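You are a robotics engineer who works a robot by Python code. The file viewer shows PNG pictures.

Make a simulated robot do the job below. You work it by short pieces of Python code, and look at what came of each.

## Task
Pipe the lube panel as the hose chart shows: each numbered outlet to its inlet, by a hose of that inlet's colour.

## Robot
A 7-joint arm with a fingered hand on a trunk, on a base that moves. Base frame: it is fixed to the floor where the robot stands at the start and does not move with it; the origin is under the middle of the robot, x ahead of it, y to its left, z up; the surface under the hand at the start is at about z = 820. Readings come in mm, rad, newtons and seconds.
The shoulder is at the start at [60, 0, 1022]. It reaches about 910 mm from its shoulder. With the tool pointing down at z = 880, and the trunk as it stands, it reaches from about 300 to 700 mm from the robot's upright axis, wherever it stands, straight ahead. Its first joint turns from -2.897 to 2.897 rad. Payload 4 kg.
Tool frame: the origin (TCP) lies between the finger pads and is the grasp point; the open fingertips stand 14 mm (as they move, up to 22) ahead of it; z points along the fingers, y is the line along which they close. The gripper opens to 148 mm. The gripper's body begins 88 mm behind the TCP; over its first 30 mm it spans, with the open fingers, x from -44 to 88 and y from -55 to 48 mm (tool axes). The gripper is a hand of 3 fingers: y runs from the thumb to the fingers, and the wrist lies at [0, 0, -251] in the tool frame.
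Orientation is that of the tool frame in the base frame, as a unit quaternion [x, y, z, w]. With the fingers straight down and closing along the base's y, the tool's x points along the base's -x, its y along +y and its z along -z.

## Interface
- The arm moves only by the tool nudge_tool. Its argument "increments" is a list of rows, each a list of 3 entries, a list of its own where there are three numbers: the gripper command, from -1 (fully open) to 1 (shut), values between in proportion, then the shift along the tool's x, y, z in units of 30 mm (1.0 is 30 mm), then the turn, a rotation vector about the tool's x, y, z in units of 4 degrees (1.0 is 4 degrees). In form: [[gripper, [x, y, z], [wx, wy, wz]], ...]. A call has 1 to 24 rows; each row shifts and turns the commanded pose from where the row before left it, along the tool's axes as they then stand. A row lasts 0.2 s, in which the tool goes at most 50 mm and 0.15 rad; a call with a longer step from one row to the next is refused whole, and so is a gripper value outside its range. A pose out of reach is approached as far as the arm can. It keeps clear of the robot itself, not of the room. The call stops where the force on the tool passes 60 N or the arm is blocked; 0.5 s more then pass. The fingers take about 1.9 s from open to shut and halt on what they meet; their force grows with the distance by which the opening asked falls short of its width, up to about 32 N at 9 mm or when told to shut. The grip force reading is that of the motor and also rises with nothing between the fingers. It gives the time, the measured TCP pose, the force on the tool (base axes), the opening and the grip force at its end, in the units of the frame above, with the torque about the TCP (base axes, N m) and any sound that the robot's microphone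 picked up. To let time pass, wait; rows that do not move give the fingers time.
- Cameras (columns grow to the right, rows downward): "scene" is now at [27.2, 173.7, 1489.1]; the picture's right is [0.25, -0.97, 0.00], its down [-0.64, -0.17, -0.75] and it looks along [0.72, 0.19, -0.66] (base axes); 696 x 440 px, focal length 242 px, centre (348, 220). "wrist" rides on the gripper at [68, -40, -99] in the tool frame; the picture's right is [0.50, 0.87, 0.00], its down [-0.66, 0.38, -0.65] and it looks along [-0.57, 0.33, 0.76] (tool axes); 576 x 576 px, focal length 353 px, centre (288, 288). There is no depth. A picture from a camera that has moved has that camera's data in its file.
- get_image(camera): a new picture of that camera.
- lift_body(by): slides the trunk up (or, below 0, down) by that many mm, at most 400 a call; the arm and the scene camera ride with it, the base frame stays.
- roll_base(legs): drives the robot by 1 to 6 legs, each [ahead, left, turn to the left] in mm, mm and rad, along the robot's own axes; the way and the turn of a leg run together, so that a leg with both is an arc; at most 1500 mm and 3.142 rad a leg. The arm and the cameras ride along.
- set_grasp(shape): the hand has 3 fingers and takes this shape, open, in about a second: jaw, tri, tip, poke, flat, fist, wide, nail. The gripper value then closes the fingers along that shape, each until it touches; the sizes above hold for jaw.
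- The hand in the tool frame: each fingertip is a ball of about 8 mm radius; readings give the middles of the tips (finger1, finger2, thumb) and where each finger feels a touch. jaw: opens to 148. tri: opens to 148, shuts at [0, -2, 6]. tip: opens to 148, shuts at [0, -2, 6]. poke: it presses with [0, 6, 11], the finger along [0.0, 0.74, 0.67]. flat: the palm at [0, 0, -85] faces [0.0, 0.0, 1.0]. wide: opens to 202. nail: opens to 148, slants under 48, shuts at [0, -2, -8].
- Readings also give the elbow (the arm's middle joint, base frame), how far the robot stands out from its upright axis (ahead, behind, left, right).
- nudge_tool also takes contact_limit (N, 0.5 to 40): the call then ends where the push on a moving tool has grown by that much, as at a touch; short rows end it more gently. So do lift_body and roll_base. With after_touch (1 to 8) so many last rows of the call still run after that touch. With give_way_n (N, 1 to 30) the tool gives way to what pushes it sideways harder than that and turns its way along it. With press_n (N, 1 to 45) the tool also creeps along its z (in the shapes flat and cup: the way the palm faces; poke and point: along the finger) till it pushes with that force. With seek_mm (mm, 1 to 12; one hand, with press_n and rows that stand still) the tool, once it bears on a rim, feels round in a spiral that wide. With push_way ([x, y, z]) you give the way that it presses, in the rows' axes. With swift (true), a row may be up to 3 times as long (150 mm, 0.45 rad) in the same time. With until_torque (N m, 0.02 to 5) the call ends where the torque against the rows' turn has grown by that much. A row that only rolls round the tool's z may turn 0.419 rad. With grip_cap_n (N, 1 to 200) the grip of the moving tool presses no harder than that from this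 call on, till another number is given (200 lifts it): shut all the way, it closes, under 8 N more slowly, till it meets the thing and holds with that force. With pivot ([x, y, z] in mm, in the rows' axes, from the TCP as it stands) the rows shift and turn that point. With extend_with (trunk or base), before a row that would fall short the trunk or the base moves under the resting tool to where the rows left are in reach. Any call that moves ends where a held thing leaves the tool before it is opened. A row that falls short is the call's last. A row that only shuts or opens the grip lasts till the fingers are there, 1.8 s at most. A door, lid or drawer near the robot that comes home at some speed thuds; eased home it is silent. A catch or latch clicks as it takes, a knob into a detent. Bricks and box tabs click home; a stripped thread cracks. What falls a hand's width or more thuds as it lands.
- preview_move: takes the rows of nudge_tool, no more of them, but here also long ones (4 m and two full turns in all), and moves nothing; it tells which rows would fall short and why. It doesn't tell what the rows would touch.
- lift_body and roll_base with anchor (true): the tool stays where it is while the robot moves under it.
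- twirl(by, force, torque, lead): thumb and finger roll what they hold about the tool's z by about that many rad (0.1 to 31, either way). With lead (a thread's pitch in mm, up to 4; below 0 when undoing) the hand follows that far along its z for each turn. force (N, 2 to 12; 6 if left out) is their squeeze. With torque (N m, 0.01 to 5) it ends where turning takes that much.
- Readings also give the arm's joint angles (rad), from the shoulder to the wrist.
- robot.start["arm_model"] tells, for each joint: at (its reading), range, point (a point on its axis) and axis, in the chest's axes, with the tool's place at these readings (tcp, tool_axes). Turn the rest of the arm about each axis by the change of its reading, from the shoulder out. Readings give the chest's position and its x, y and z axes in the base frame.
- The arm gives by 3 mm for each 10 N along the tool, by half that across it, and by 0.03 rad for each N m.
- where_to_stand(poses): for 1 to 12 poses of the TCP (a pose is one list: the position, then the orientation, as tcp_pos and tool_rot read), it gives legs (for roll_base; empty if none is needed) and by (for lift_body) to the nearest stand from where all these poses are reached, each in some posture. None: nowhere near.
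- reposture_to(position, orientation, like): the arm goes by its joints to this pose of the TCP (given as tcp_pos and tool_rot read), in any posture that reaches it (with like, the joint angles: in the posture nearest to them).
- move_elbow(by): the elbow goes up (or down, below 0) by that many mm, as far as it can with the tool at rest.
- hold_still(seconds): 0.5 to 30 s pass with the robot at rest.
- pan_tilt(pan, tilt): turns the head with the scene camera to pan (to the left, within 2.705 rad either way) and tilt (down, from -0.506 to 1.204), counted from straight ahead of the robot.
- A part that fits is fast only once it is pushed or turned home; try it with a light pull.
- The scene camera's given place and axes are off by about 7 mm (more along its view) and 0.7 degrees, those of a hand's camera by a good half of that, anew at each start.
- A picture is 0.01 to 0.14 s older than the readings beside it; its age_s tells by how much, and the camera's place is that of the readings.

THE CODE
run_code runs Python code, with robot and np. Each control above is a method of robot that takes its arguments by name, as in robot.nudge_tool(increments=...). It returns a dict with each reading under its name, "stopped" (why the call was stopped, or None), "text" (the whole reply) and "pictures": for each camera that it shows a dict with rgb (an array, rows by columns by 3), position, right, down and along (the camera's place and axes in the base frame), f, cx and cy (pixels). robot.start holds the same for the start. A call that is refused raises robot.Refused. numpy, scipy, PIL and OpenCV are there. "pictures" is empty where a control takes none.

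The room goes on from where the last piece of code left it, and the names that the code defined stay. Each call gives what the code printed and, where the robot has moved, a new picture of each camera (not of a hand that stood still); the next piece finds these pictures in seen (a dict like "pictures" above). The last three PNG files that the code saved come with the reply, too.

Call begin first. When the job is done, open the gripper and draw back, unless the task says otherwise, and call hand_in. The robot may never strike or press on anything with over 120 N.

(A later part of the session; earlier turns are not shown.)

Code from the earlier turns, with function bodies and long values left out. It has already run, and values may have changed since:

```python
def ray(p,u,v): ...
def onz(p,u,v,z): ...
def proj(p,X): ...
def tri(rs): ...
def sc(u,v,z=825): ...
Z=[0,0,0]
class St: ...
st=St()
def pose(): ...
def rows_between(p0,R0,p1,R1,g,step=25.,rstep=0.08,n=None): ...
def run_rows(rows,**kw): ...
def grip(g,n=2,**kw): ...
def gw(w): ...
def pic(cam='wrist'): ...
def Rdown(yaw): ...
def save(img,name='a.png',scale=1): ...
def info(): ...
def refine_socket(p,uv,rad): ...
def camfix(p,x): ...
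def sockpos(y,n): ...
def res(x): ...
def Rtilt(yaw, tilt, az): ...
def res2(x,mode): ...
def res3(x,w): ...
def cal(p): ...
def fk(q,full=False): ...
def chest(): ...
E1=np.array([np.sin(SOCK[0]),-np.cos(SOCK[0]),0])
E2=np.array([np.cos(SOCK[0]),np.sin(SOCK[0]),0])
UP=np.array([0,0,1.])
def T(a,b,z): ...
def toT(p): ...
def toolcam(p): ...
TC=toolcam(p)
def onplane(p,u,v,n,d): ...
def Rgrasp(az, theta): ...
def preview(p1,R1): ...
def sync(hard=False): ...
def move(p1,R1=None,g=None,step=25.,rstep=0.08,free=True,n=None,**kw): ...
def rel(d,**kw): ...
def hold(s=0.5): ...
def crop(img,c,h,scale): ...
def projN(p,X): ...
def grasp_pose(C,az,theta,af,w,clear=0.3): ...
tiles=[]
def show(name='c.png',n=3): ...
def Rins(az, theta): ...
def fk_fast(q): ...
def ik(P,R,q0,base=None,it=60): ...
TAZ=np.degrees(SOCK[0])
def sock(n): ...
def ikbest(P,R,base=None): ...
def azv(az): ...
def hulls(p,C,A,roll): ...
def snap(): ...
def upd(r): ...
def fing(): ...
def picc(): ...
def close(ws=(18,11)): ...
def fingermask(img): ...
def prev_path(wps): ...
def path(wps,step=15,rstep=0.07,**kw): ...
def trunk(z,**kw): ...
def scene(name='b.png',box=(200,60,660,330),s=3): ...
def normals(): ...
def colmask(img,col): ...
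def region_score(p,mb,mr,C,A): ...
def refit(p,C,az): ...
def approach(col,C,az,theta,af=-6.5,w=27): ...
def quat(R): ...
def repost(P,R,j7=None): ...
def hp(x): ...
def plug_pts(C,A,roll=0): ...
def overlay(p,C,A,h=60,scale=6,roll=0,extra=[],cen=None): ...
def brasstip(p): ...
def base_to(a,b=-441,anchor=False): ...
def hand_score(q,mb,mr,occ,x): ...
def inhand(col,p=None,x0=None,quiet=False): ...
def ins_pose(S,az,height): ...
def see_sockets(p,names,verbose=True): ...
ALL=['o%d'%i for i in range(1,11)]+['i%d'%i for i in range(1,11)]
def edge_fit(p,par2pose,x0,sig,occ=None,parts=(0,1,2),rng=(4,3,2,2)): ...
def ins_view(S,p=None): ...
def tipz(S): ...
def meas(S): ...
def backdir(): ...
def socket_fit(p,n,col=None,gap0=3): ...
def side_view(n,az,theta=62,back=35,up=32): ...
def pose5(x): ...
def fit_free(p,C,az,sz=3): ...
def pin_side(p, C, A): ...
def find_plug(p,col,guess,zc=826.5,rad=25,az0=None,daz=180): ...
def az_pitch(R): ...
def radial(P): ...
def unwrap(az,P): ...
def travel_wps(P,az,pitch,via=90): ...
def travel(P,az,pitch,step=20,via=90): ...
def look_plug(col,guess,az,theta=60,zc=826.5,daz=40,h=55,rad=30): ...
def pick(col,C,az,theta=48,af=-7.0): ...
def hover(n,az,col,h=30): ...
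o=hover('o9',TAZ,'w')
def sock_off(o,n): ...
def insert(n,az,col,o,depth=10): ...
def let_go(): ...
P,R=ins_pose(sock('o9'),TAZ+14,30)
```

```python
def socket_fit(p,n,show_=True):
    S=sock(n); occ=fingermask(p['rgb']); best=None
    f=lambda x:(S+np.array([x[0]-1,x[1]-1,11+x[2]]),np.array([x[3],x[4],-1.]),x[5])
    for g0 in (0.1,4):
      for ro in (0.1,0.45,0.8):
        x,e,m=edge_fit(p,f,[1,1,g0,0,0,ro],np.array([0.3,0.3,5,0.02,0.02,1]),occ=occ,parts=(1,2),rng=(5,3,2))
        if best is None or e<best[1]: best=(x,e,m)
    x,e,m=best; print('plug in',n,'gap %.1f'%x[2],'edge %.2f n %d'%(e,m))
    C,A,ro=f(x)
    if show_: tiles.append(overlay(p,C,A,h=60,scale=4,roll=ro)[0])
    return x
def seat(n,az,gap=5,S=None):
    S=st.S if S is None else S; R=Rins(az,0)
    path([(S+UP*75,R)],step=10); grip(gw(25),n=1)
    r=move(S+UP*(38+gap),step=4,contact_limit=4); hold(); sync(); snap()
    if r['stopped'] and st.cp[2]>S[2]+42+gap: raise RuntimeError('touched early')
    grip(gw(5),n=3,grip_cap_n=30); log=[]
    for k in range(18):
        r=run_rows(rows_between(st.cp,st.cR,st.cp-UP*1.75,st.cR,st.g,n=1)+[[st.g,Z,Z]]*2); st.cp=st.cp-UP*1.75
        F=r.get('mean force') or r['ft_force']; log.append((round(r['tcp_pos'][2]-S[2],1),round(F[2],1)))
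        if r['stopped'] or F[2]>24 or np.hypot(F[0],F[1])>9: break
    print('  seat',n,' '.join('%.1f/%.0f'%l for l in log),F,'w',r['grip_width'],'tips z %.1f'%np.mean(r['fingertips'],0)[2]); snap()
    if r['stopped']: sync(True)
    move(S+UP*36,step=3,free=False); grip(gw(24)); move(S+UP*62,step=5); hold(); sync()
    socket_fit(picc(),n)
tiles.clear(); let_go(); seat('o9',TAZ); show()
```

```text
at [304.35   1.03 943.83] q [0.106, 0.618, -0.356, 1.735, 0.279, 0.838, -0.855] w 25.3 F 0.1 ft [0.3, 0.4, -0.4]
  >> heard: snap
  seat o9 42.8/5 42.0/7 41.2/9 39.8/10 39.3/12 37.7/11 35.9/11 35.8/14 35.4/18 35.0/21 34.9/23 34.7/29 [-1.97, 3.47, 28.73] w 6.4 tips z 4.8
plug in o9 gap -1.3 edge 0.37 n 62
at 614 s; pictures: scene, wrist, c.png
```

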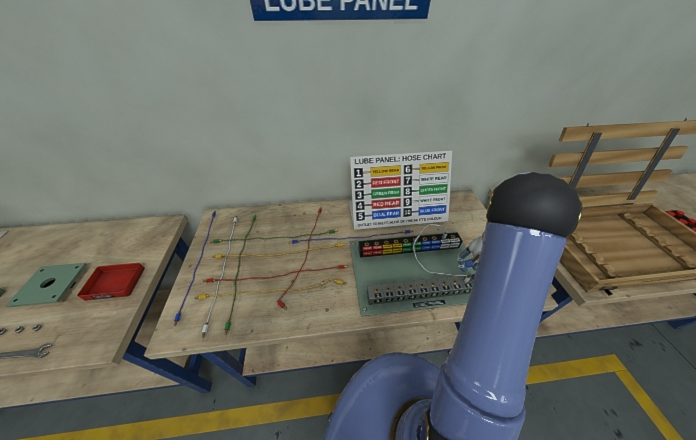

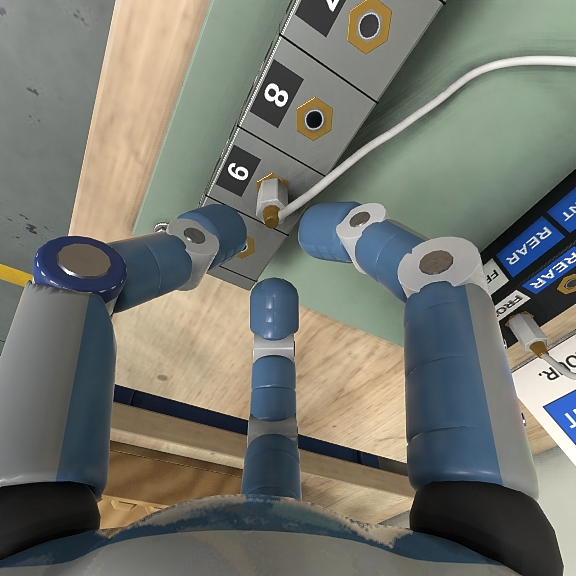

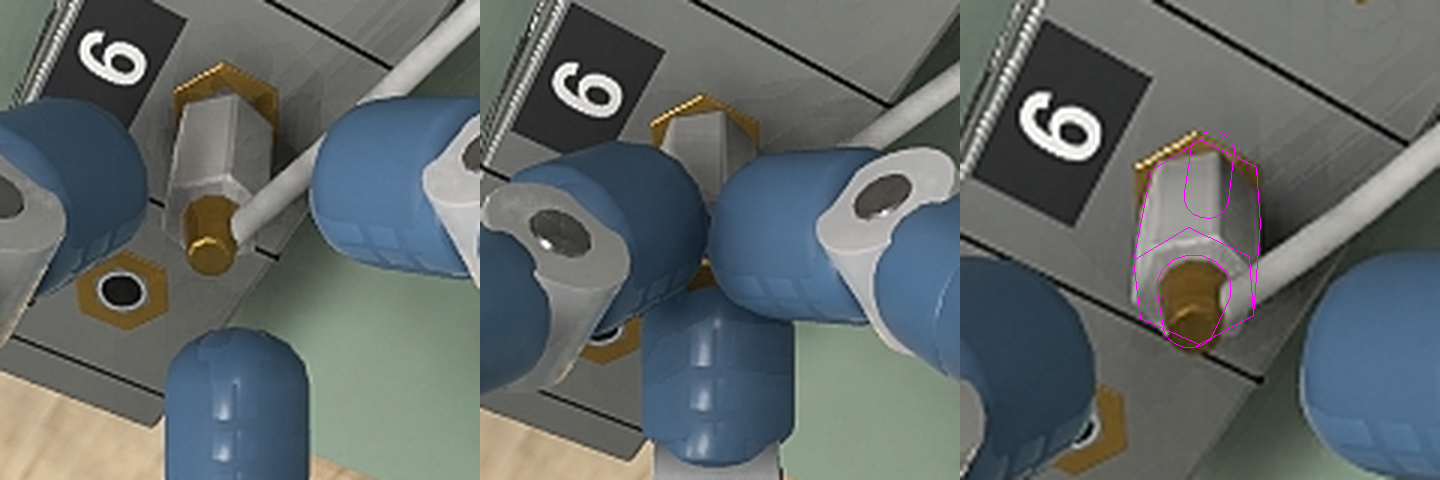

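```python
CAMR=np.array([TC['right'],TC['down'],TC['along']]).T
def topview(a=170,b=95,z=1080,name='b.png',scale=1.5,tilt=25):
    # hand yawed so that the picture's top is the far side; leaned so the camera looks well down
    R=Rtilt(TAZ+150,tilt,TAZ); X=T(a,b,860)
    d=R@(TC['along']-0.28*TC['down']); d/=np.linalg.norm(d); cam=X-d*(X[2]-(z+99))/d[2]*1.0
    P=cam-R@TC['position']
    return P,R
grip(-1,n=1); rel(UP*60,step=15)
travel(T(200,60,1040),TAZ+120,80); hold(); sync(); p1=picc(); 
travel(T(230,90,1040),TAZ+210,80); hold(); sync(); p2=picc()
def mark(p,names=ALL):
    im=p['rgb'].copy()
    return im
save(np.hstack([p1['rgb'],p2['rgb']]),'b.png',1.5)
```

```text
at [ 199.77   60.06 1040.08] q [-0.201, 0.611, -0.555, 1.477, 0.4, 1.316, 0.346] w 147.2 F 0.1 ft [0.4, -0.3, -0.9]
at [ 230.18   89.98 1040.1 ] q [-0.082, 0.658, -0.272, 1.319, 0.023, 1.286, -0.949] w 147.2 F 0.1 ft [0.1, 0.2, 0.1]
at 627 s; pictures: scene, wrist, b.png
```

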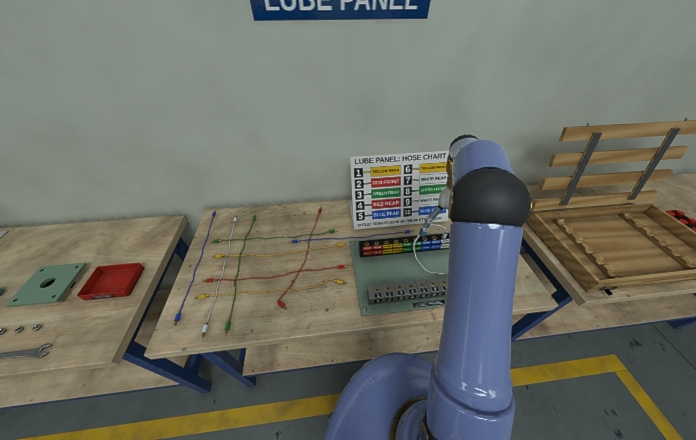

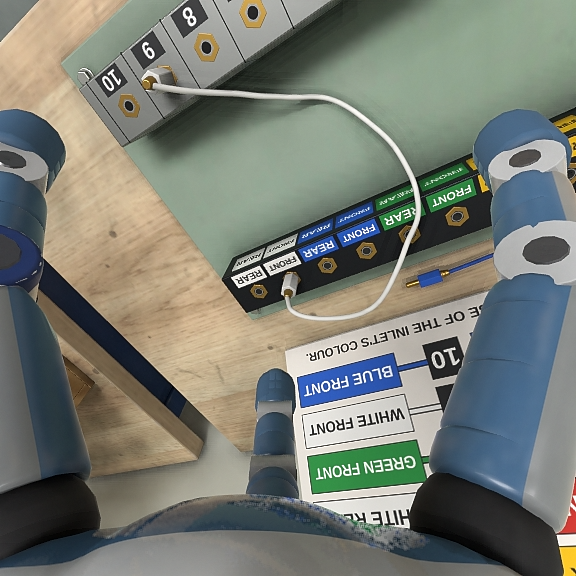

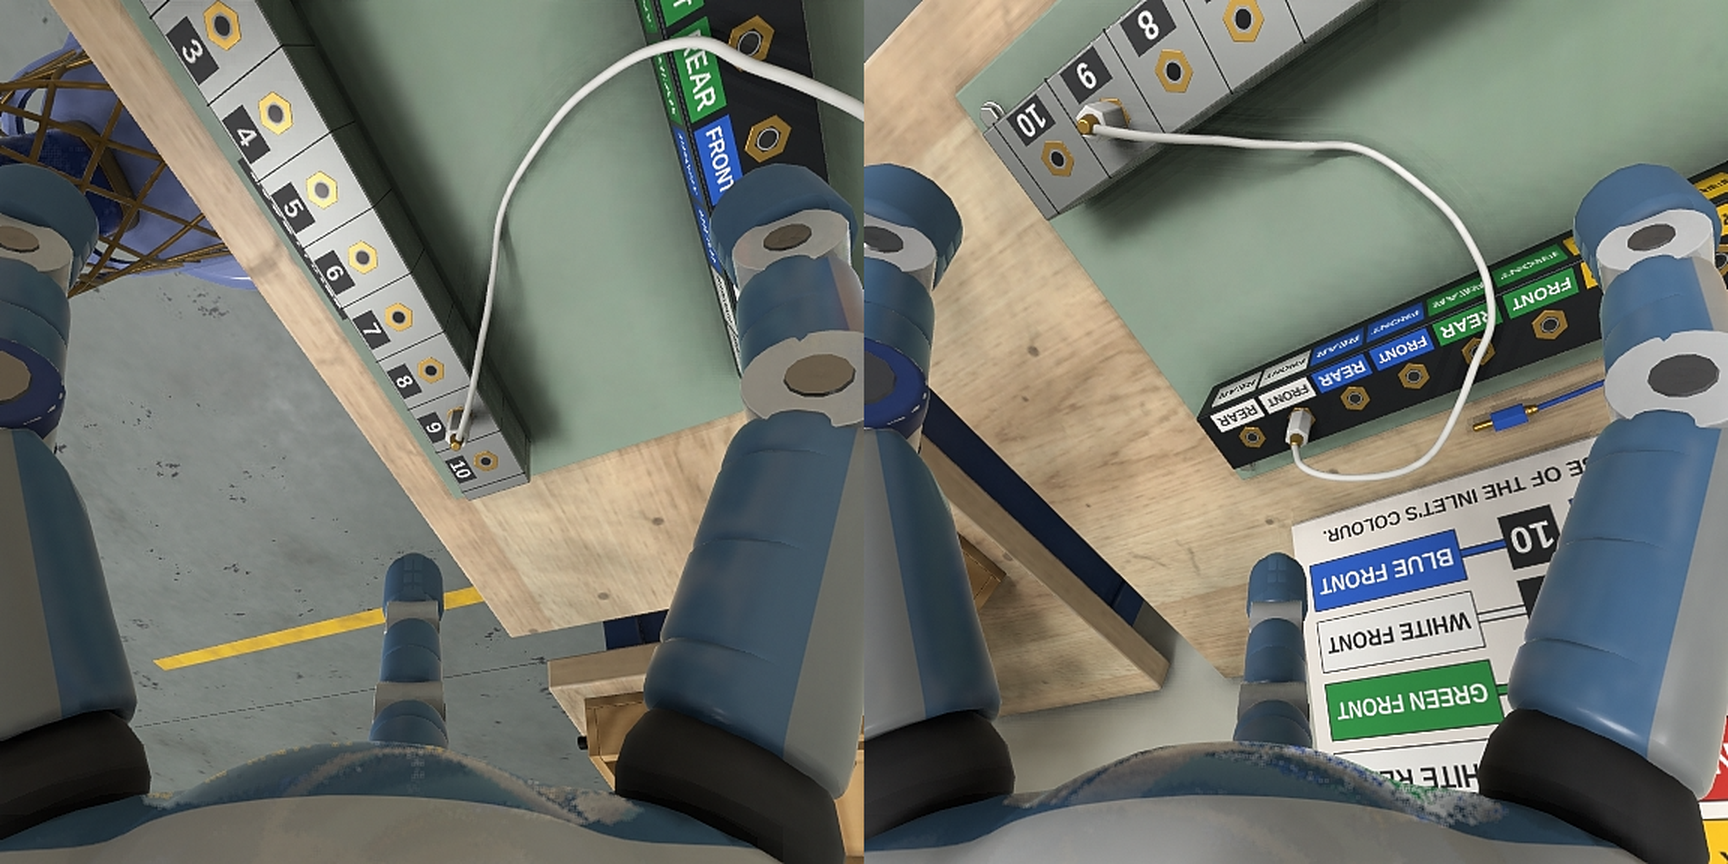

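```python
grip(gw(3),n=2,grip_cap_n=3)
travel(T(110,100,980),TAZ+180,90)
path([(T(110,100,846),Rgrasp(TAZ+180,90))],step=12)
print(prev_path([(T(420,100,846),Rgrasp(TAZ+230,80))]))
move(T(300,100,846),step=8,contact_limit=4); fing(); snap()
move(T(400,100,846),step=8,contact_limit=4); fing(); snap()
rel(UP*170,step=12); grip(-1,n=1)
travel(T(230,90,1040),TAZ+210,80); tiles.clear()
```

```text
at [110.28 100.   979.94] q [-0.325, 0.583, -0.332, 1.651, 0.218, 0.944, -0.353] w 2.9 F 0.0 ft [-0.3, -0.1, -0.5]
at [110.17 100.26 845.74] q [-0.258, 0.833, -0.241, 1.688, 0.29, 0.658, -0.405] w 2.9 F 0.0 ft [-0.3, 0.7, 0.8]
True
  w 2.9 F 0.0 [[7.8, 5.2, 5.8], [-7.5, 5.0, 5.7], [0.0, -8.7, 6.3]] touch None ft [-0.4, 0.0, 0.2] [655.9, -337.0, 845.7]
  w 2.9 F 0.1 [[7.8, 5.2, 5.8], [-7.5, 5.0, 5.7], [0.0, -8.7, 6.3]] touch None ft [0.1, 0.2, 0.9] [681.7, -433.6, 846.2]
at [ 230.01   90.04 1039.84] q [-0.07, 0.653, -0.25, 1.325, 0.007, 1.279, -0.927] w 147.1 F 0.1 ft [0.6, -0.3, -0.2]
at 657 s; pictures: scene, wrist
```

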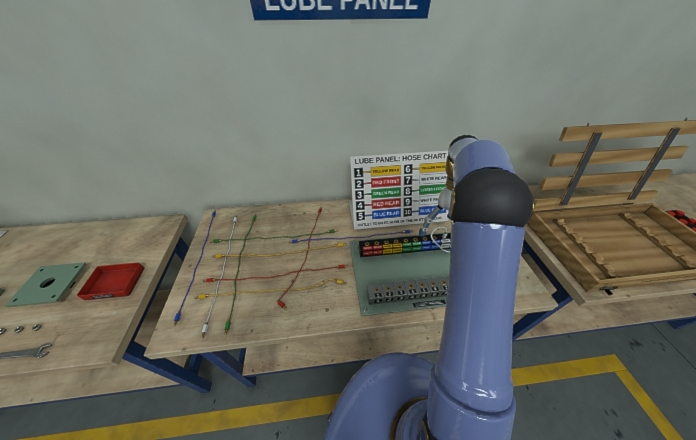

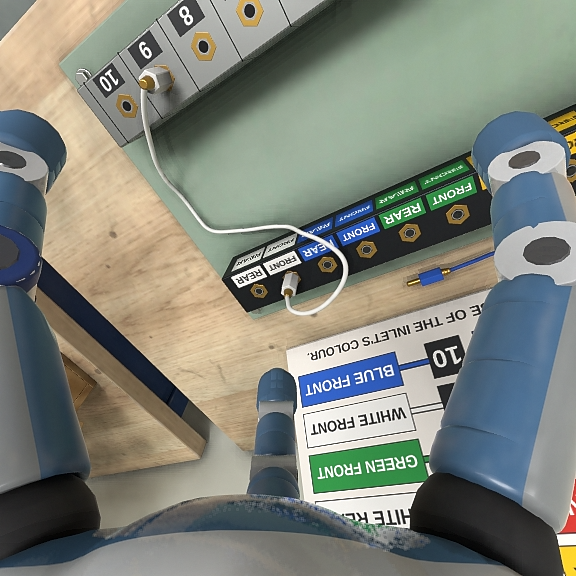

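```python
grip(gw(3),n=2,grip_cap_n=3)
travel(T(190,150,1000),TAZ+210,90)
path([(T(190,150,897),Rgrasp(TAZ+210,90))],step=12)
print(prev_path([(T(400,150,897),Rgrasp(TAZ+230,85))]))
move(T(300,150,897),Rgrasp(TAZ+220,88),step=8,contact_limit=4); fing(); save(pic()['rgb'],'c.png')
move(T(400,150,897),Rgrasp(TAZ+230,85),step=8,contact_limit=4); fing()
rel(UP*150-E2*30,step=12); grip(-1,n=1)
travel(T(230,90,1040),TAZ+210,80); tiles.clear()
```

```text
at [189.76 150.18 999.92] q [-0.061, 0.731, -0.171, 1.29, 0.122, 1.126, -0.913] w 2.2 F 0.0 ft [1.0, 0.2, 1.2]
at [189.77 149.99 896.96] q [-0.047, 0.876, -0.141, 1.363, 0.134, 0.908, -0.922] w 2.2 F 0.1 ft [-0.6, 0.0, -0.2]
True
  w 2.2 F 0.0 [[8.1, 4.9, 5.5], [-7.7, 4.0, 6.3], [0.9, -9.3, 6.0]] touch None ft [-0.7, -0.3, -0.6] [703.3, -325.5, 896.6]
  w 2.2 F 0.2 [[8.1, 4.9, 5.5], [-7.7, 4.0, 6.3], [0.9, -9.3, 6.0]] touch None ft [-0.4, 0.0, 0.0] [731.6, -420.8, 897.0]
at [ 229.89   90.22 1039.74] q [-0.054, 0.653, -0.225, 1.323, -0.003, 1.281, -0.925] w 146.1 F 0.0 ft [-0.2, 0.5, -0.4]
at 683 s; pictures: scene, wrist, c.png
```

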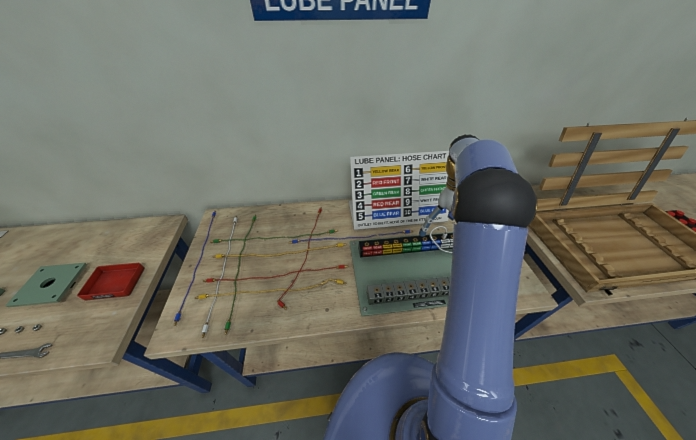

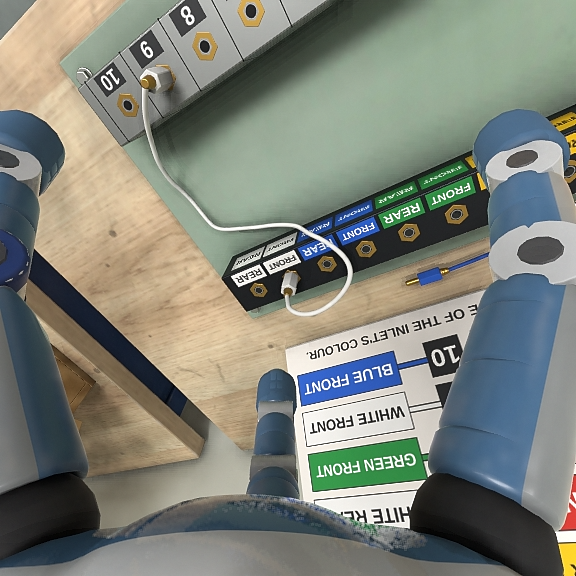

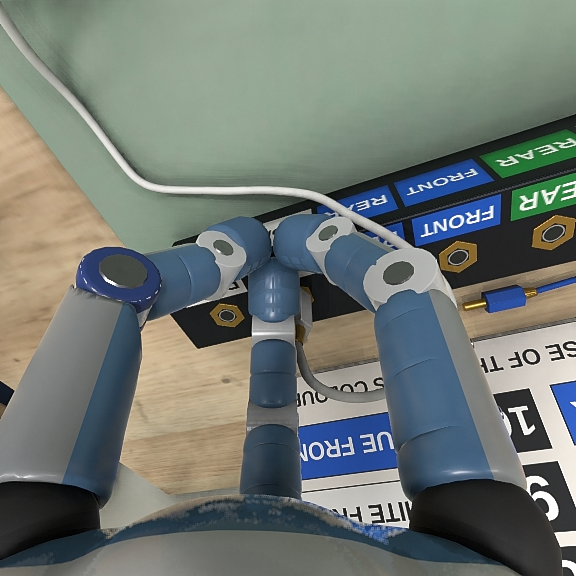

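```python
def stand(a,b,z): return np.r_[T(a,b,0)[:2],0,z]
Cb=np.array([663.97,265.22,826.5]); P,R=grasp_pose(Cb,110.7,48,-7,27)
for a in (-150,-100,-50):
    for b in (-441,-418):
        print(a,b,[ (ikbest(P+UP*dz,R,stand(a,b,1030))) for dz in (0,50)])
s=pic('scene')
# chart foot, table edges
print('chart',toT(onz(s,352,229,820)),toT(onz(s,352,157,1000)),'table front',toT(onz(s,300,337,820)),toT(onz(s,147,352,820)))
```

```text
-150 -441 [(array([-0.22,  1.42,  0.07,  0.32,  0.66,  1.52,  1.37]), 6.3, 0.28), (array([-0.22,  1.45,  0.21,  0.12,  0.52,  1.65,  1.49]), 8.6, 0.08)]
-150 -418 [(array([-0.16,  1.25,  0.22,  0.69,  0.53,  1.35,  1.29]), 0, 0.65), (array([-0.16,  1.18,  0.22,  0.66,  0.53,  1.42,  1.35]), 0, 0.59)]
-100 -441 [(array([-0.3 ,  1.42,  0.06,  0.32,  0.68,  1.47,  1.43]), 6.1, 0.28), (array([-0.3 ,  1.45,  0.19,  0.11,  0.54,  1.6 ,  1.55]), 8.5, 0.08)]
-100 -418 [(array([-0.29,  1.24,  0.06,  0.69,  0.7 ,  1.33,  1.3 ]), 0, 0.65), (array([-0.24,  1.18,  0.21,  0.67,  0.55,  1.37,  1.4 ]), 0, 0.63)]
-50 -441 [(array([-0.37,  1.52,  0.18,  0.11,  0.54,  1.5 ,  1.55]), 11.2, 0.08), (array([-0.37,  1.34,  0.05,  0.34,  0.68,  1.47,  1.52]), 12.8, 0.3)]
-50 -418 [(array([-0.37,  1.26,  0.05,  0.64,  0.71,  1.3 ,  1.37]), 0, 0.6), (array([-0.37,  1.2 ,  0.06,  0.61,  0.69,  1.37,  1.44]), 0, 0.58)]
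chart [-50.26 314.41 820.  ] [ -16.68  589.86 1000.  ] table front [-262.32 -101.68  820.  ] [-701.85  -91.36  820.  ]
at 683 s; pictures: none, as the robot has not moved
```

```python
tiles.clear()
travel(T(0,60,1130),111,80)
base_to(-100,-420); trunk(1040)
C,az=look_plug('b',Cb,110.7,theta=52)
pick('b',C,az); show()
```

```text
at [   0.25   59.64 1130.02] q [-0.593, 0.305, -0.476, 1.609, 0.319, 1.312, 1.25] w 146.1 F 0.0 ft [-0.8, -0.3, 0.2]
base [-101.56 -419.92] 0.003 tcp [-101.87   80.71 1130.8 ] q [-0.592, 0.307, -0.476, 1.609, 0.321, 1.314, 1.248]
PREVIEW (24 rows each): would fall short: row 23, 24 (row 23: the arm is stretched; short by 12.0 mm and 0.0 rad; the last pose is in reach with the trunk moved by 100.0 mm; with extend_with the robot looks for a place from which the rows are in reach)
fingertips at the last pose, as now bent (base frame): [[746.0, 250.0, 1000.0], [613.0, 199.0, 1001.0], [638.0, 332.0, 1043.0]]
Traceback (most recent call last):
  File "code62", line 5, in <module>
    C,az=look_plug('b',Cb,110.7,theta=52)
         ~~~~~~~~~^^^^^^^^^^^^^^^^^^^^^^^
  File "code52", line 58, in look_plug
    travel(np.r_[P[:2],1020],az,max(theta,70))
    ~~~~~~^^^^^^^^^^^^^^^^^^^^^^^^^^^^^^^^^^^^
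  File "code52", line 53, in travel
    def travel(P,az,pitch,step=20,via=90): path(travel_wps(P,az,pitch,via),step=step,rstep=0.1)
                                           ~~~~^^^^^^^^^^^^^^^^^^^^^^^^^^^^^^^^^^^^^^^^^^^^^^^^
  File "code24", line 11, in path
    if not prev_path(wps): raise RuntimeError('not in reach')
                           ^^^^^^^^^^^^^^^^^^^^^^^^^^^^^^^^^^
RuntimeError: not in reach
at 694 s; pictures: scene, wrist
```

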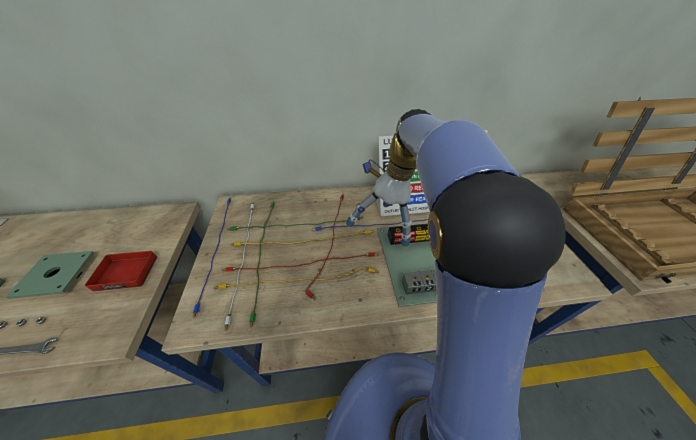

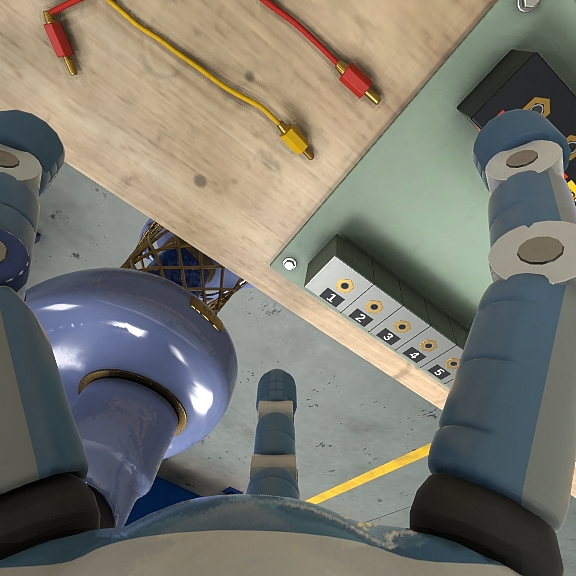

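```python
grip(gw(80),n=1); travel(T(-265,225,940),111,58)
C,az=look_plug('b',Cb,110.7,theta=52)
pick('b',C,az); show()
```

```text
at [-265.24  225.15  939.3 ] q [-0.464, 0.894, -0.232, 1.031, 0.764, 1.346, 1.297] w 80.2 F 0.0 ft [0.4, 0.4, 0.4]
at [-270.52  270.3   881.73] q [-0.375, 1.189, -0.169, 0.663, 0.829, 1.417, 1.328] w 80.2 F 0.1 ft [0.1, -0.3, 0.5]
plug b T [-278.64  271.59  826.5 ] az 108.8 score 0.79 pin 1.00/0.00 edge 0.23 n 136
at [-274.21  271.66  862.26] q [-0.349, 1.201, -0.126, 0.737, 0.881, 1.351, 1.274] w 26.2 F 0.0 ft [0.5, 0.2, -0.6]
  refit [-0.54  0.09  0.  ] daz -0.7 edge 0.25 n 117
STOPPED: stopped in row 7: the force on the tool changed by as much as was asked; the commanded pose now lies on the ro
  contact dz -0.7 [[10.8, 11.3, 15.1], [-10.9, 11.4, 14.7], None]
  w 7.9 F 4.8 [[13.0, 5.5, 4.9], [-10.8, 4.9, 4.9], [-0.8, -7.4, 4.9]] touch [[6.8, 6.9, 6.8], [-5.6, 6.5, 6.7], [0.1, -4.3, 10.4]] ft [0.7, 0.1, 3.6] [667.0, 262.1, 837.1]
  w 5.9 F 10.6 [[11.2, 3.6, 5.6], [-10.5, 4.1, 5.1], [0.2, -3.4, 3.9]] touch [[5.7, 5.7, 10.4], [-5.5, 4.9, 10.4], None] ft [0.1, 0.2, -0.1] [667.6, 260.9, 851.5]
inhand [-0.15  5.38 14.55 49.25 -1.51  0.26] tip [ -0.81 -13.55  30.86] edge 0.24 n 63 fingers s -4.9 h 8.0
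at 716 s; pictures: scene, wrist, c.png
```

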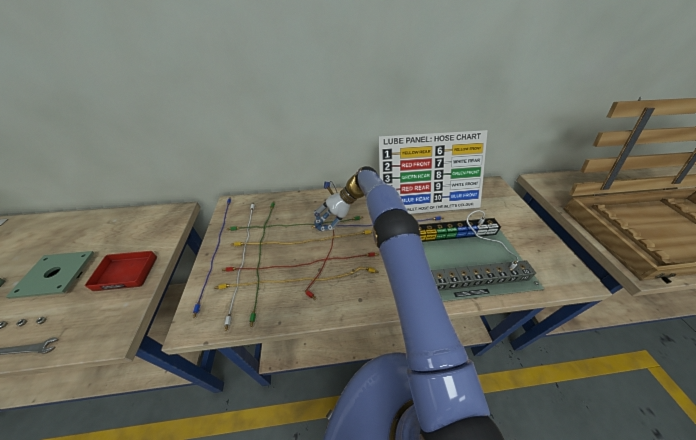

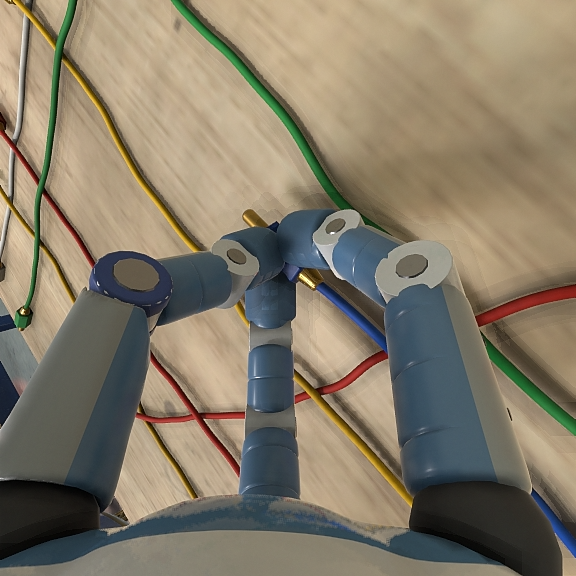

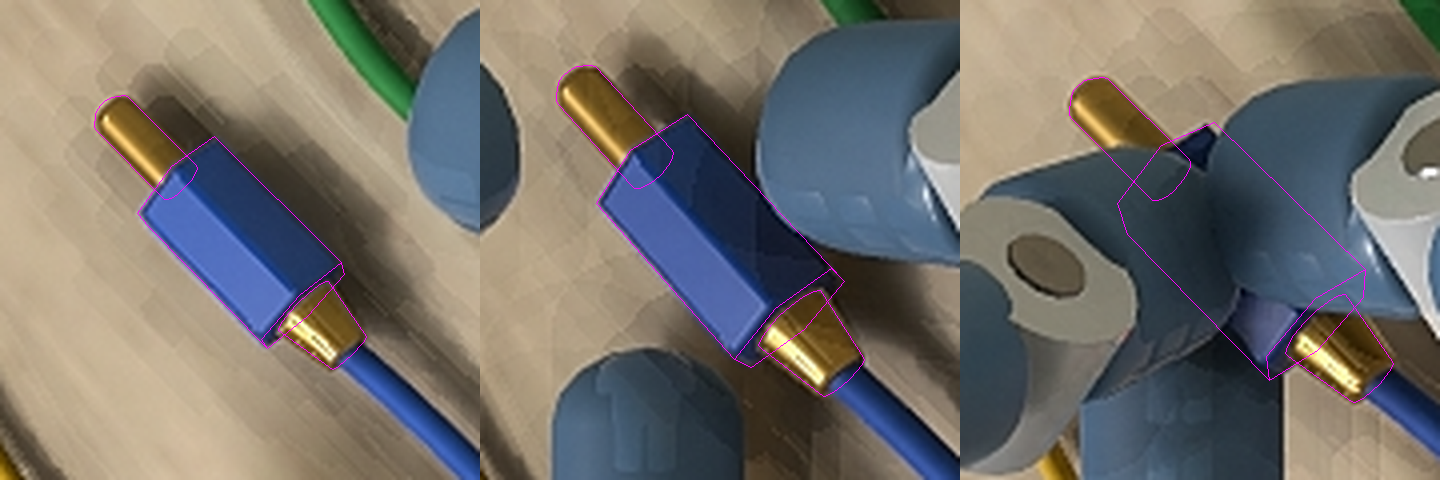

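```python
tiles.clear()
def held():
    t=st.r.get('touch') or [None]*3
    if t[0] is None or t[1] is None: raise RuntimeError('not held')
path([(T(-230,245,980),Rgrasp(100,46)),(T(-170,235,1080),Rgrasp(90,40))],step=10); held()
trunk(1152); held()
path([(T(-115,240,1290),Rgrasp(85,32)),(T(-115,230,1350),Rgrasp(85,30))],step=7); held(); hold(2)
upd(robot.pan_tilt(pan=0.15,tilt=0.7))
```

```text
at [-170.14  234.69 1079.88] q [-0.169, 0.639, -0.133, 1.194, 0.976, 1.372, 1.396] w 5.9 F 10.8 ft [0.3, 0.6, -0.4]
at [-114.44  229.78 1350.2 ] q [-0.002, 0.614, -0.122, 0.855, 1.122, 1.62, 1.66] w 5.9 F 11.0 ft [-0.2, 0.6, -1.0]
at 735 s; pictures: scene, wrist
```

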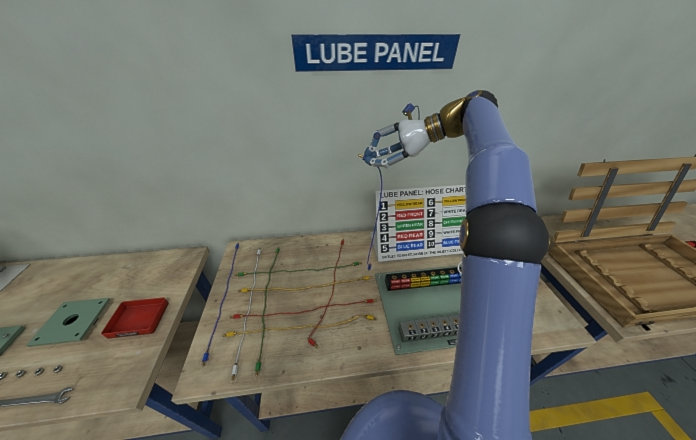

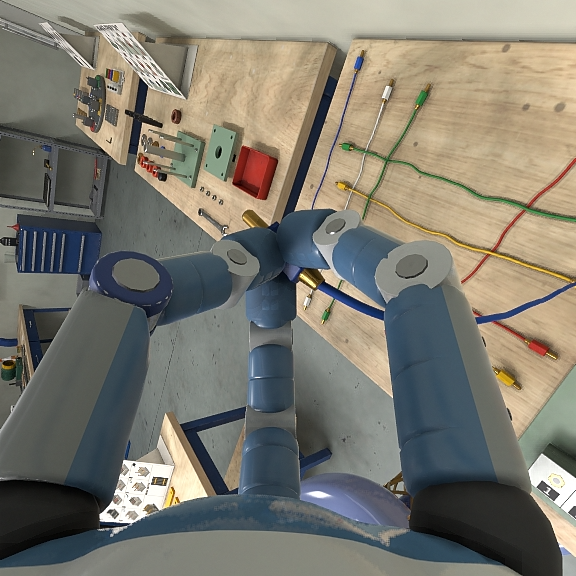

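```python
s=pic('scene'); print(toT(onz(s,369,267,878)))
path([(T(-110,115,1350),Rgrasp(85,30)),(T(-15,100,1350),Rgrasp(90,32))],step=7); held()
base_to(0,-441,anchor=True); hold(2); held()
path([(T(-10,100,1312),Rgrasp(95,36)),(T(30,98,1280),Rgrasp(100,42)),(T(120,90,1225),Rgrasp(115,55)),(T(230,70,1130),Rgrasp(150,80)),(T(320,10,1020),Rgrasp(205,115))],step=8); held()
upd(robot.pan_tilt(pan=0.15,tilt=0.8))
o=hover('o10',TAZ+12,'b'); show()
```

```text
[-99.08 241.05 878.  ]
at [ -14.96  100.14 1350.16] q [0.206, 0.403, -0.183, 1.171, 1.054, 1.885, 1.368] w 5.9 F 10.8 ft [0.5, 1.1, -0.8]
base [  -1.36 -444.09] -0.006 tcp [ -15.46  101.39 1350.8 ] q [-0.016, 0.302, -0.175, 1.321, 1.058, 1.672, 1.45]
at [ 319.65    9.69 1019.86] q [0.66, 0.424, 0.115, 1.909, 0.546, 0.642, -1.412] w 6.0 F 11.1 ft [0.6, -0.6, -0.4]
at [344.72 -14.47 929.21] q [1.192, 0.792, 0.429, 2.0, 1.206, 0.585, -2.473] w 6.0 F 11.2 ft [-0.1, -0.4, -0.1]
inhand [ 0.06  5.56 14.37 50.8  -1.17  0.17] tip [ -0.46 -13.81  30.17] edge 0.23 n 63 fingers s -4.2 h 8.0
  shift [ 0.21  0.18 -0.18  1.55]
sockets {'o10': [0.75, 0.75], 'i8': [0.75, 0.75]}
at 773 s; pictures: scene, wrist, c.png
```

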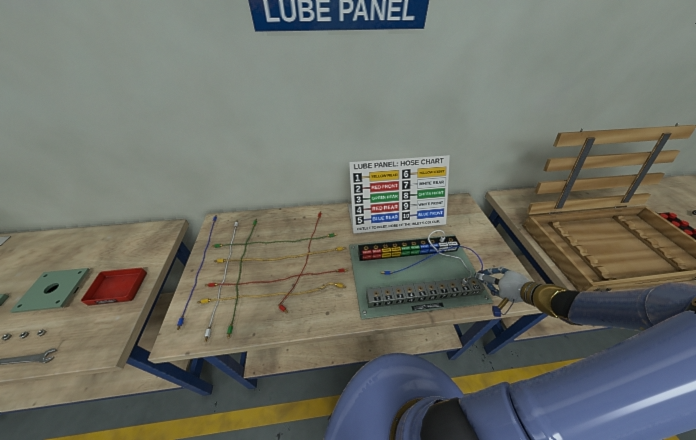

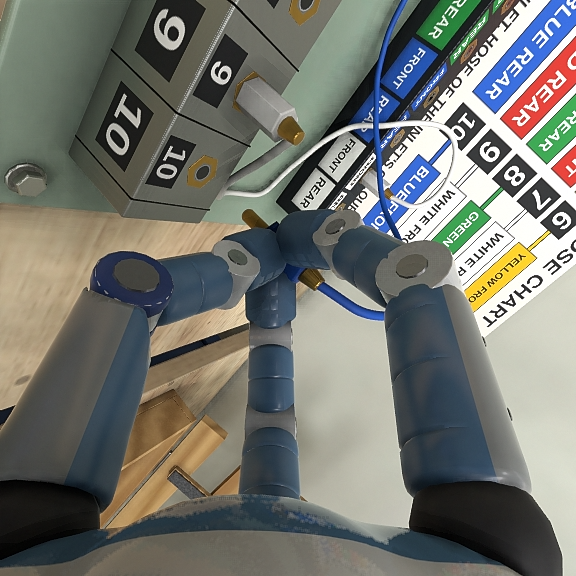

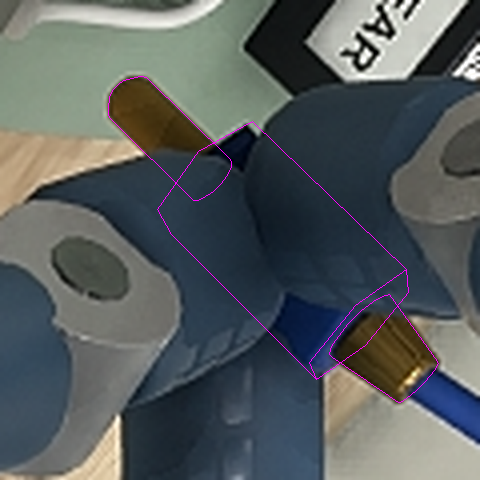

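```python
def seat(n,az,gap=5,S=None):
    S=st.S if S is None else S; R=Rins(az,0)
    path([(S+UP*75,R)],step=10); grip(gw(24),n=1)
    r=move(S+UP*(38+gap),step=4,contact_limit=4); hold(); sync(); snap()
    if r['stopped'] and st.cp[2]>S[2]+42+gap: raise RuntimeError('touched early')
    grip(gw(5),n=3,grip_cap_n=30); log=[]
    for k in range(18):
        r=run_rows(rows_between(st.cp,st.cR,st.cp-UP*1.75,st.cR,st.g,n=1)+[[st.g,Z,Z]]*2); st.cp=st.cp-UP*1.75
        F=r.get('mean force') or r['ft_force']; log.append('%.1f/%.0f%s'%(r['tcp_pos'][2]-S[2],F[2],'*' if 'heard' in r['text'] else ''))
        if r['stopped'] or F[2]>23 or np.hypot(F[0],F[1])>9: break
    print('  seat',n,' '.join(log),F,'w',r['grip_width'],'tips z %.1f'%np.mean(r['fingertips'],0)[2]); snap()
    if r['stopped']: sync(True)
    move(S+UP*36,step=3,free=False); grip(gw(24)); move(S+UP*62,step=5); hold(); sync()
    socket_fit(picc(),n)
def plug_in(n,az,col,o,saz=None):
    d,F=insert(n,az,col,o)
    if d<7: show(); raise RuntimeError('not in')
    let_go(); seat(n,TAZ if saz is None else saz)
tiles.clear(); plug_in('o10',TAZ+12,'b',o); tiles.pop(1); show(n=4)
```

```text
inhand [ 0.02  5.62 14.41 51.11 -0.97  0.47] tip [ -0.4  -13.84  30.1 ] edge 0.21 n 64 fingers s -4.1 h 8.1
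   depth -0.9 [-0.15, -0.06, 0.08];   depth 3.1 [0.1, 0.28, 0.38];   depth 2.5 [0.33, 0.6, 1.14];   depth 4.7 [0.14, 0.05, 3.23];   depth 5.8 [0.09, 0.19, 4.5];   depth 8.0 [0.08, -0.15, 3.45];   depth 9.7 [0.36, 0.38, 5.22];   depth 11.3 [-0.12, -0.24, 7.35];
  w 6.4 F 10.9 [[10.8, 6.0, 4.5], [-10.2, 6.3, 4.4], [-0.3, -1.6, 3.2]] touch [[5.8, 7.5, 10.3], [-4.7, 7.0, 8.3], None] ft [-0.5, 0.2, 7.8] [557.8, -413.5, 887.2]
at [342.73   0.73 943.75] q [0.173, 0.721, -0.363, 1.632, 0.316, 0.846, -0.939] w 26.1 F 0.1 ft [0.5, -0.6, 0.0]
  >> heard: snap
  seat o10 42.8/4 42.4/7 41.8/9 39.7/11 38.2/10 35.9/10* 35.5/12 35.8/15 35.4/19 34.9/22 34.5/26 [-2.06, 3.08, 25.89] w 7.2 tips z 4.5
plug in o10 gap -1.4 edge 0.40 n 58
at 808 s; pictures: scene, wrist, c.png
```

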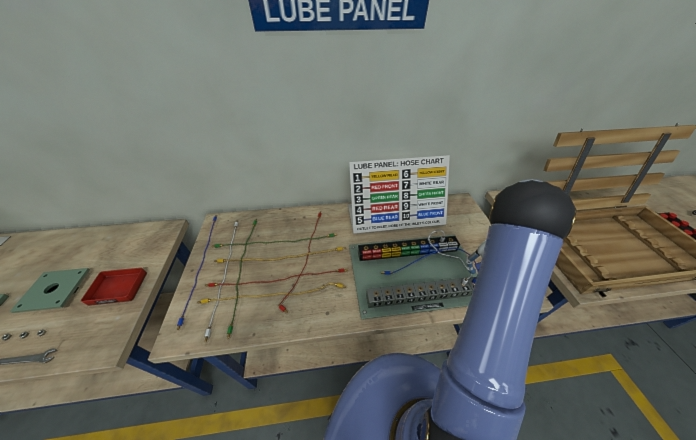

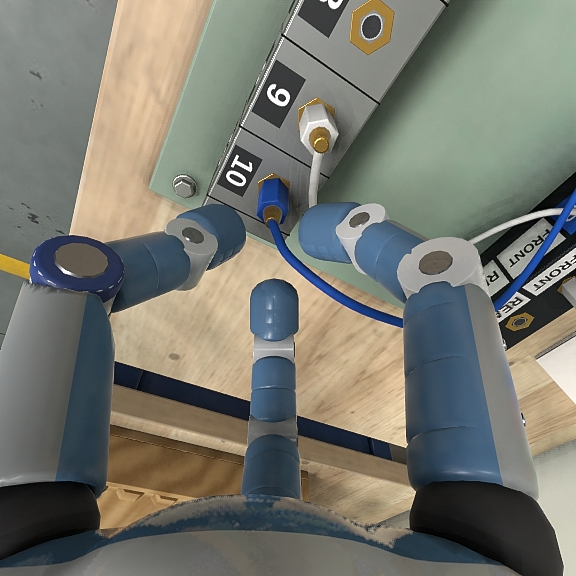

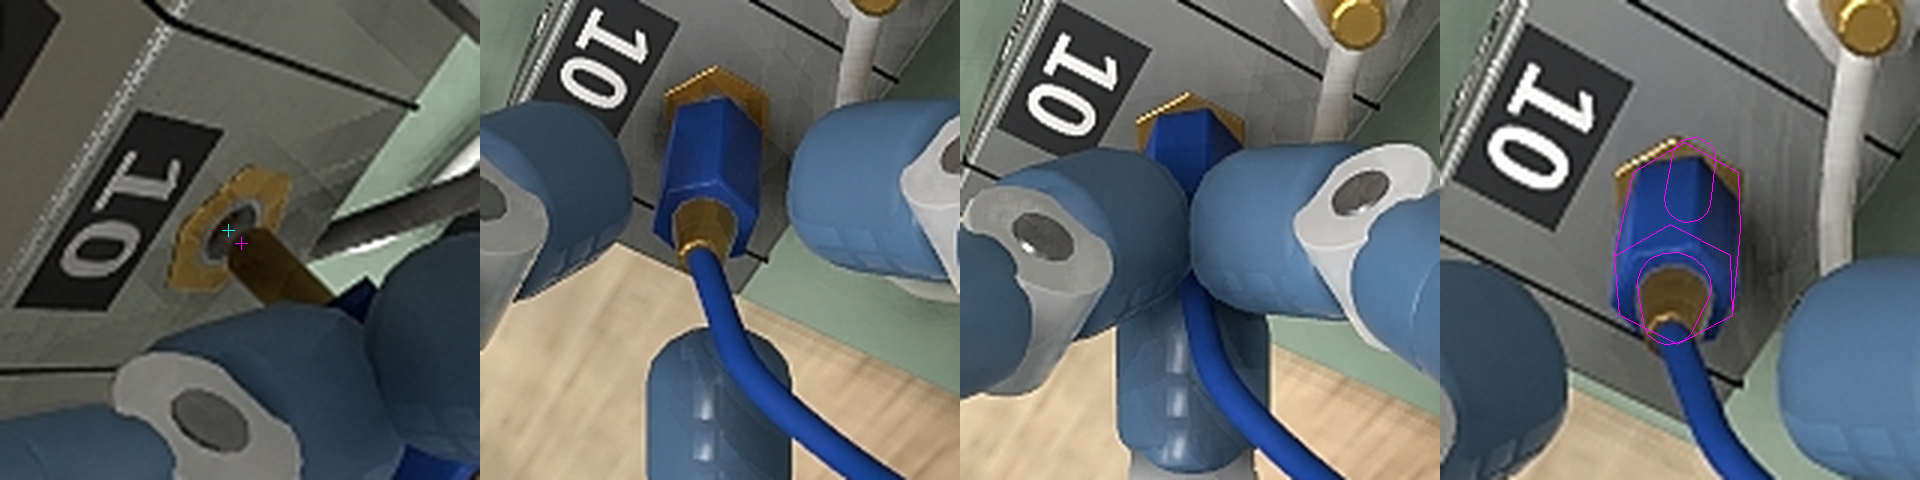

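```python
def seat(n,az,gap=5,S=None):
    S=st.S if S is None else S; R=Rins(az,0)
    path([(S+UP*75,R)],step=10); grip(gw(24),n=1)
    r=move(S+UP*(38+gap),step=4,contact_limit=4); hold(); sync(); snap()
    if r['stopped'] and st.cp[2]>S[2]+42+gap: raise RuntimeError('touched early')
    grip(gw(5),n=3,grip_cap_n=30); log=[]
    for k in range(18):
        r=run_rows(rows_between(st.cp,st.cR,st.cp-UP*1.75,st.cR,st.g,n=1)+[[st.g,Z,Z]]*2); st.cp=st.cp-UP*1.75
        F=r.get('mean force') or r['ft_force']; log.append('%.1f/%.0f%s'%(r['tcp_pos'][2]-S[2],F[2],'*' if 'heard' in r['text'] else ''))
        if r['stopped'] or F[2]>21 or np.hypot(F[0],F[1])>9: break
    print('  seat',n,' '.join(log),F,'w',r['grip_width'],'tips z %.1f'%np.mean(r['fingertips'],0)[2])
    if r['stopped']: sync(True)
    move(S+UP*36,step=3,free=False); grip(gw(24)); move(S+UP*43,step=4); snap(); move(S+UP*110,step=8)
def scene_guess(u,v,u2,v2,z=832,s=None):
    s=s or seen['scene']; g=onz(s,u,v,z); g2=onz(s,u2,v2,z); az=np.degrees(np.arctan2(*(g-g2)[1::-1]))%360; print('guess',toT(g),az); return g,az
tiles.clear(); g,az0=scene_guess(388,272,396,270)
rel(UP*110,step=15)
C,az=look_plug('b',g,az0,zc=832.5,theta=58,daz=56,rad=40)
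show()
```

```text
guess [ 56.79  95.38 832.  ] 114.04206754465433
at [  64.98   96.54 1020.14] q [-0.368, 0.665, -0.524, 1.557, 0.654, 1.258, 0.77] w 23.9 F 0.1 ft [-0.6, 0.3, 0.1]
at [ 64.78  96.12 887.36] q [-0.18, 0.972, -0.377, 1.497, 0.855, 1.211, 0.536] w 23.9 F 0.0 ft [0.2, -0.3, -0.1]
plug b T [ 65.19  95.17 832.5 ] az 98.8 score 0.67 pin 0.93/0.00 edge 0.03 n 139
at 819 s; pictures: scene, wrist, c.png
```

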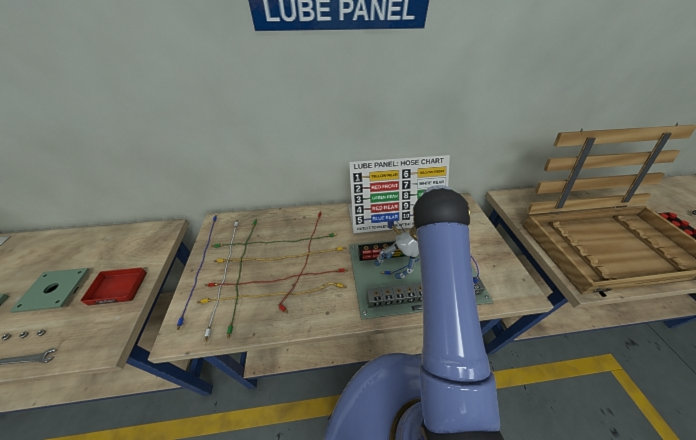

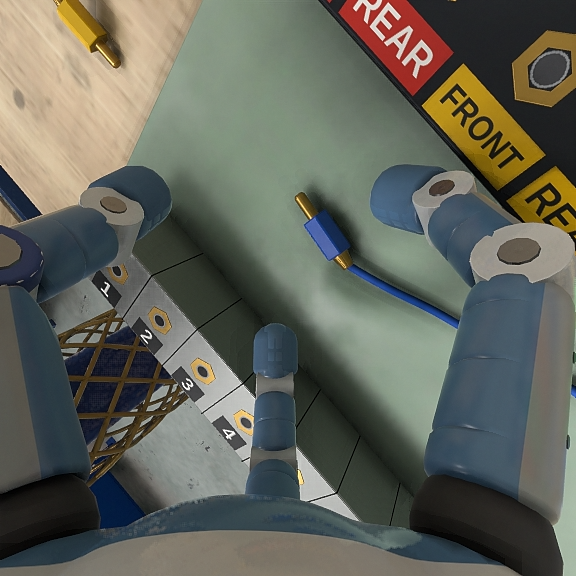

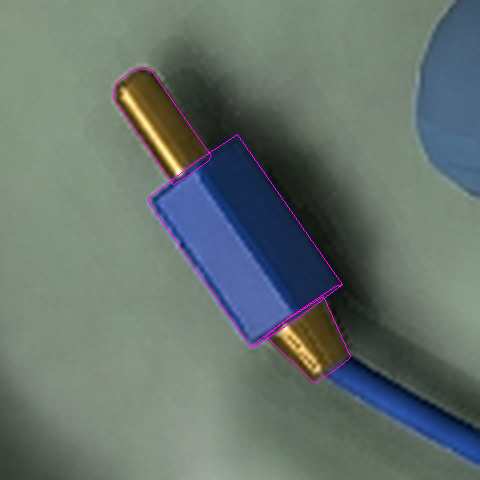

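```python
tiles.clear(); pick('b',C,az); tiles.pop(0)
path([(T(80,100,930),Rgrasp(105,60)),(T(150,150,990),Rgrasp(130,100))],step=10); held()
o=hover('i7',TAZ-58,'b'); show()
```

```text
at [ 69.6   94.65 868.02] q [-0.04, 1.016, -0.3, 1.573, 1.054, 1.192, 0.522] w 27.1 F 0.1 ft [-0.3, 0.1, -0.4]
  refit [0.37 0.11 0.  ] daz 0.7 edge 0.20 n 108
STOPPED: stopped in row 8: the force on the tool changed by as much as was asked; the commanded pose now lies on the ro
  contact dz 1.0 [[12.0, 12.3, 15.7], [-11.7, 10.9, 14.9], None]
  w 6.4 F 4.8 [[12.5, 5.2, 6.2], [-11.7, 5.1, 6.2], [0.4, -7.6, 6.0]] touch [[6.4, 6.6, 8.9], [-6.3, 7.4, 8.5], [-0.6, -4.1, 10.2]] ft [1.0, 0.7, 4.9] [590.6, -117.3, 843.5]
  w 6.3 F 10.8 [[11.1, 4.5, 4.7], [-9.5, 4.3, 4.9], [0.3, -4.1, 2.8]] touch [[6.3, 5.7, 9.9], [-5.5, 4.8, 10.4], None] ft [-0.6, -0.3, -0.9] [590.3, -116.4, 857.6]
inhand [ 0.17  4.   14.32 49.78 -0.1  -0.02] tip [  0.13 -15.09  30.47] edge 0.18 n 60 fingers s -6.5 h 7.0
at [149.96 149.68 989.88] q [-0.536, 0.775, -0.677, 1.508, 0.4, 0.911, 0.675] w 6.3 F 11.4 ft [-0.2, -0.4, -0.6]
at [216.85 182.68 930.26] q [-0.883, 1.138, -0.965, 1.789, 0.304, 0.099, 0.944] w 6.3 F 10.5 ft [-0.2, 1.1, 0.0]
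inhand [ 0.15  3.58 14.78 49.22 -0.79 -0.02] tip [ -0.2  -15.35  31.11] edge 0.25 n 65 fingers s -7.2 h 7.0
  shift [-0.02 -0.43  0.46 -0.57]
sockets {'i6': [1.25, -1.0], 'i7': [0.75, -1.0], 'i8': [0.0, -1.0]}
at 845 s; pictures: scene, wrist, c.png
```

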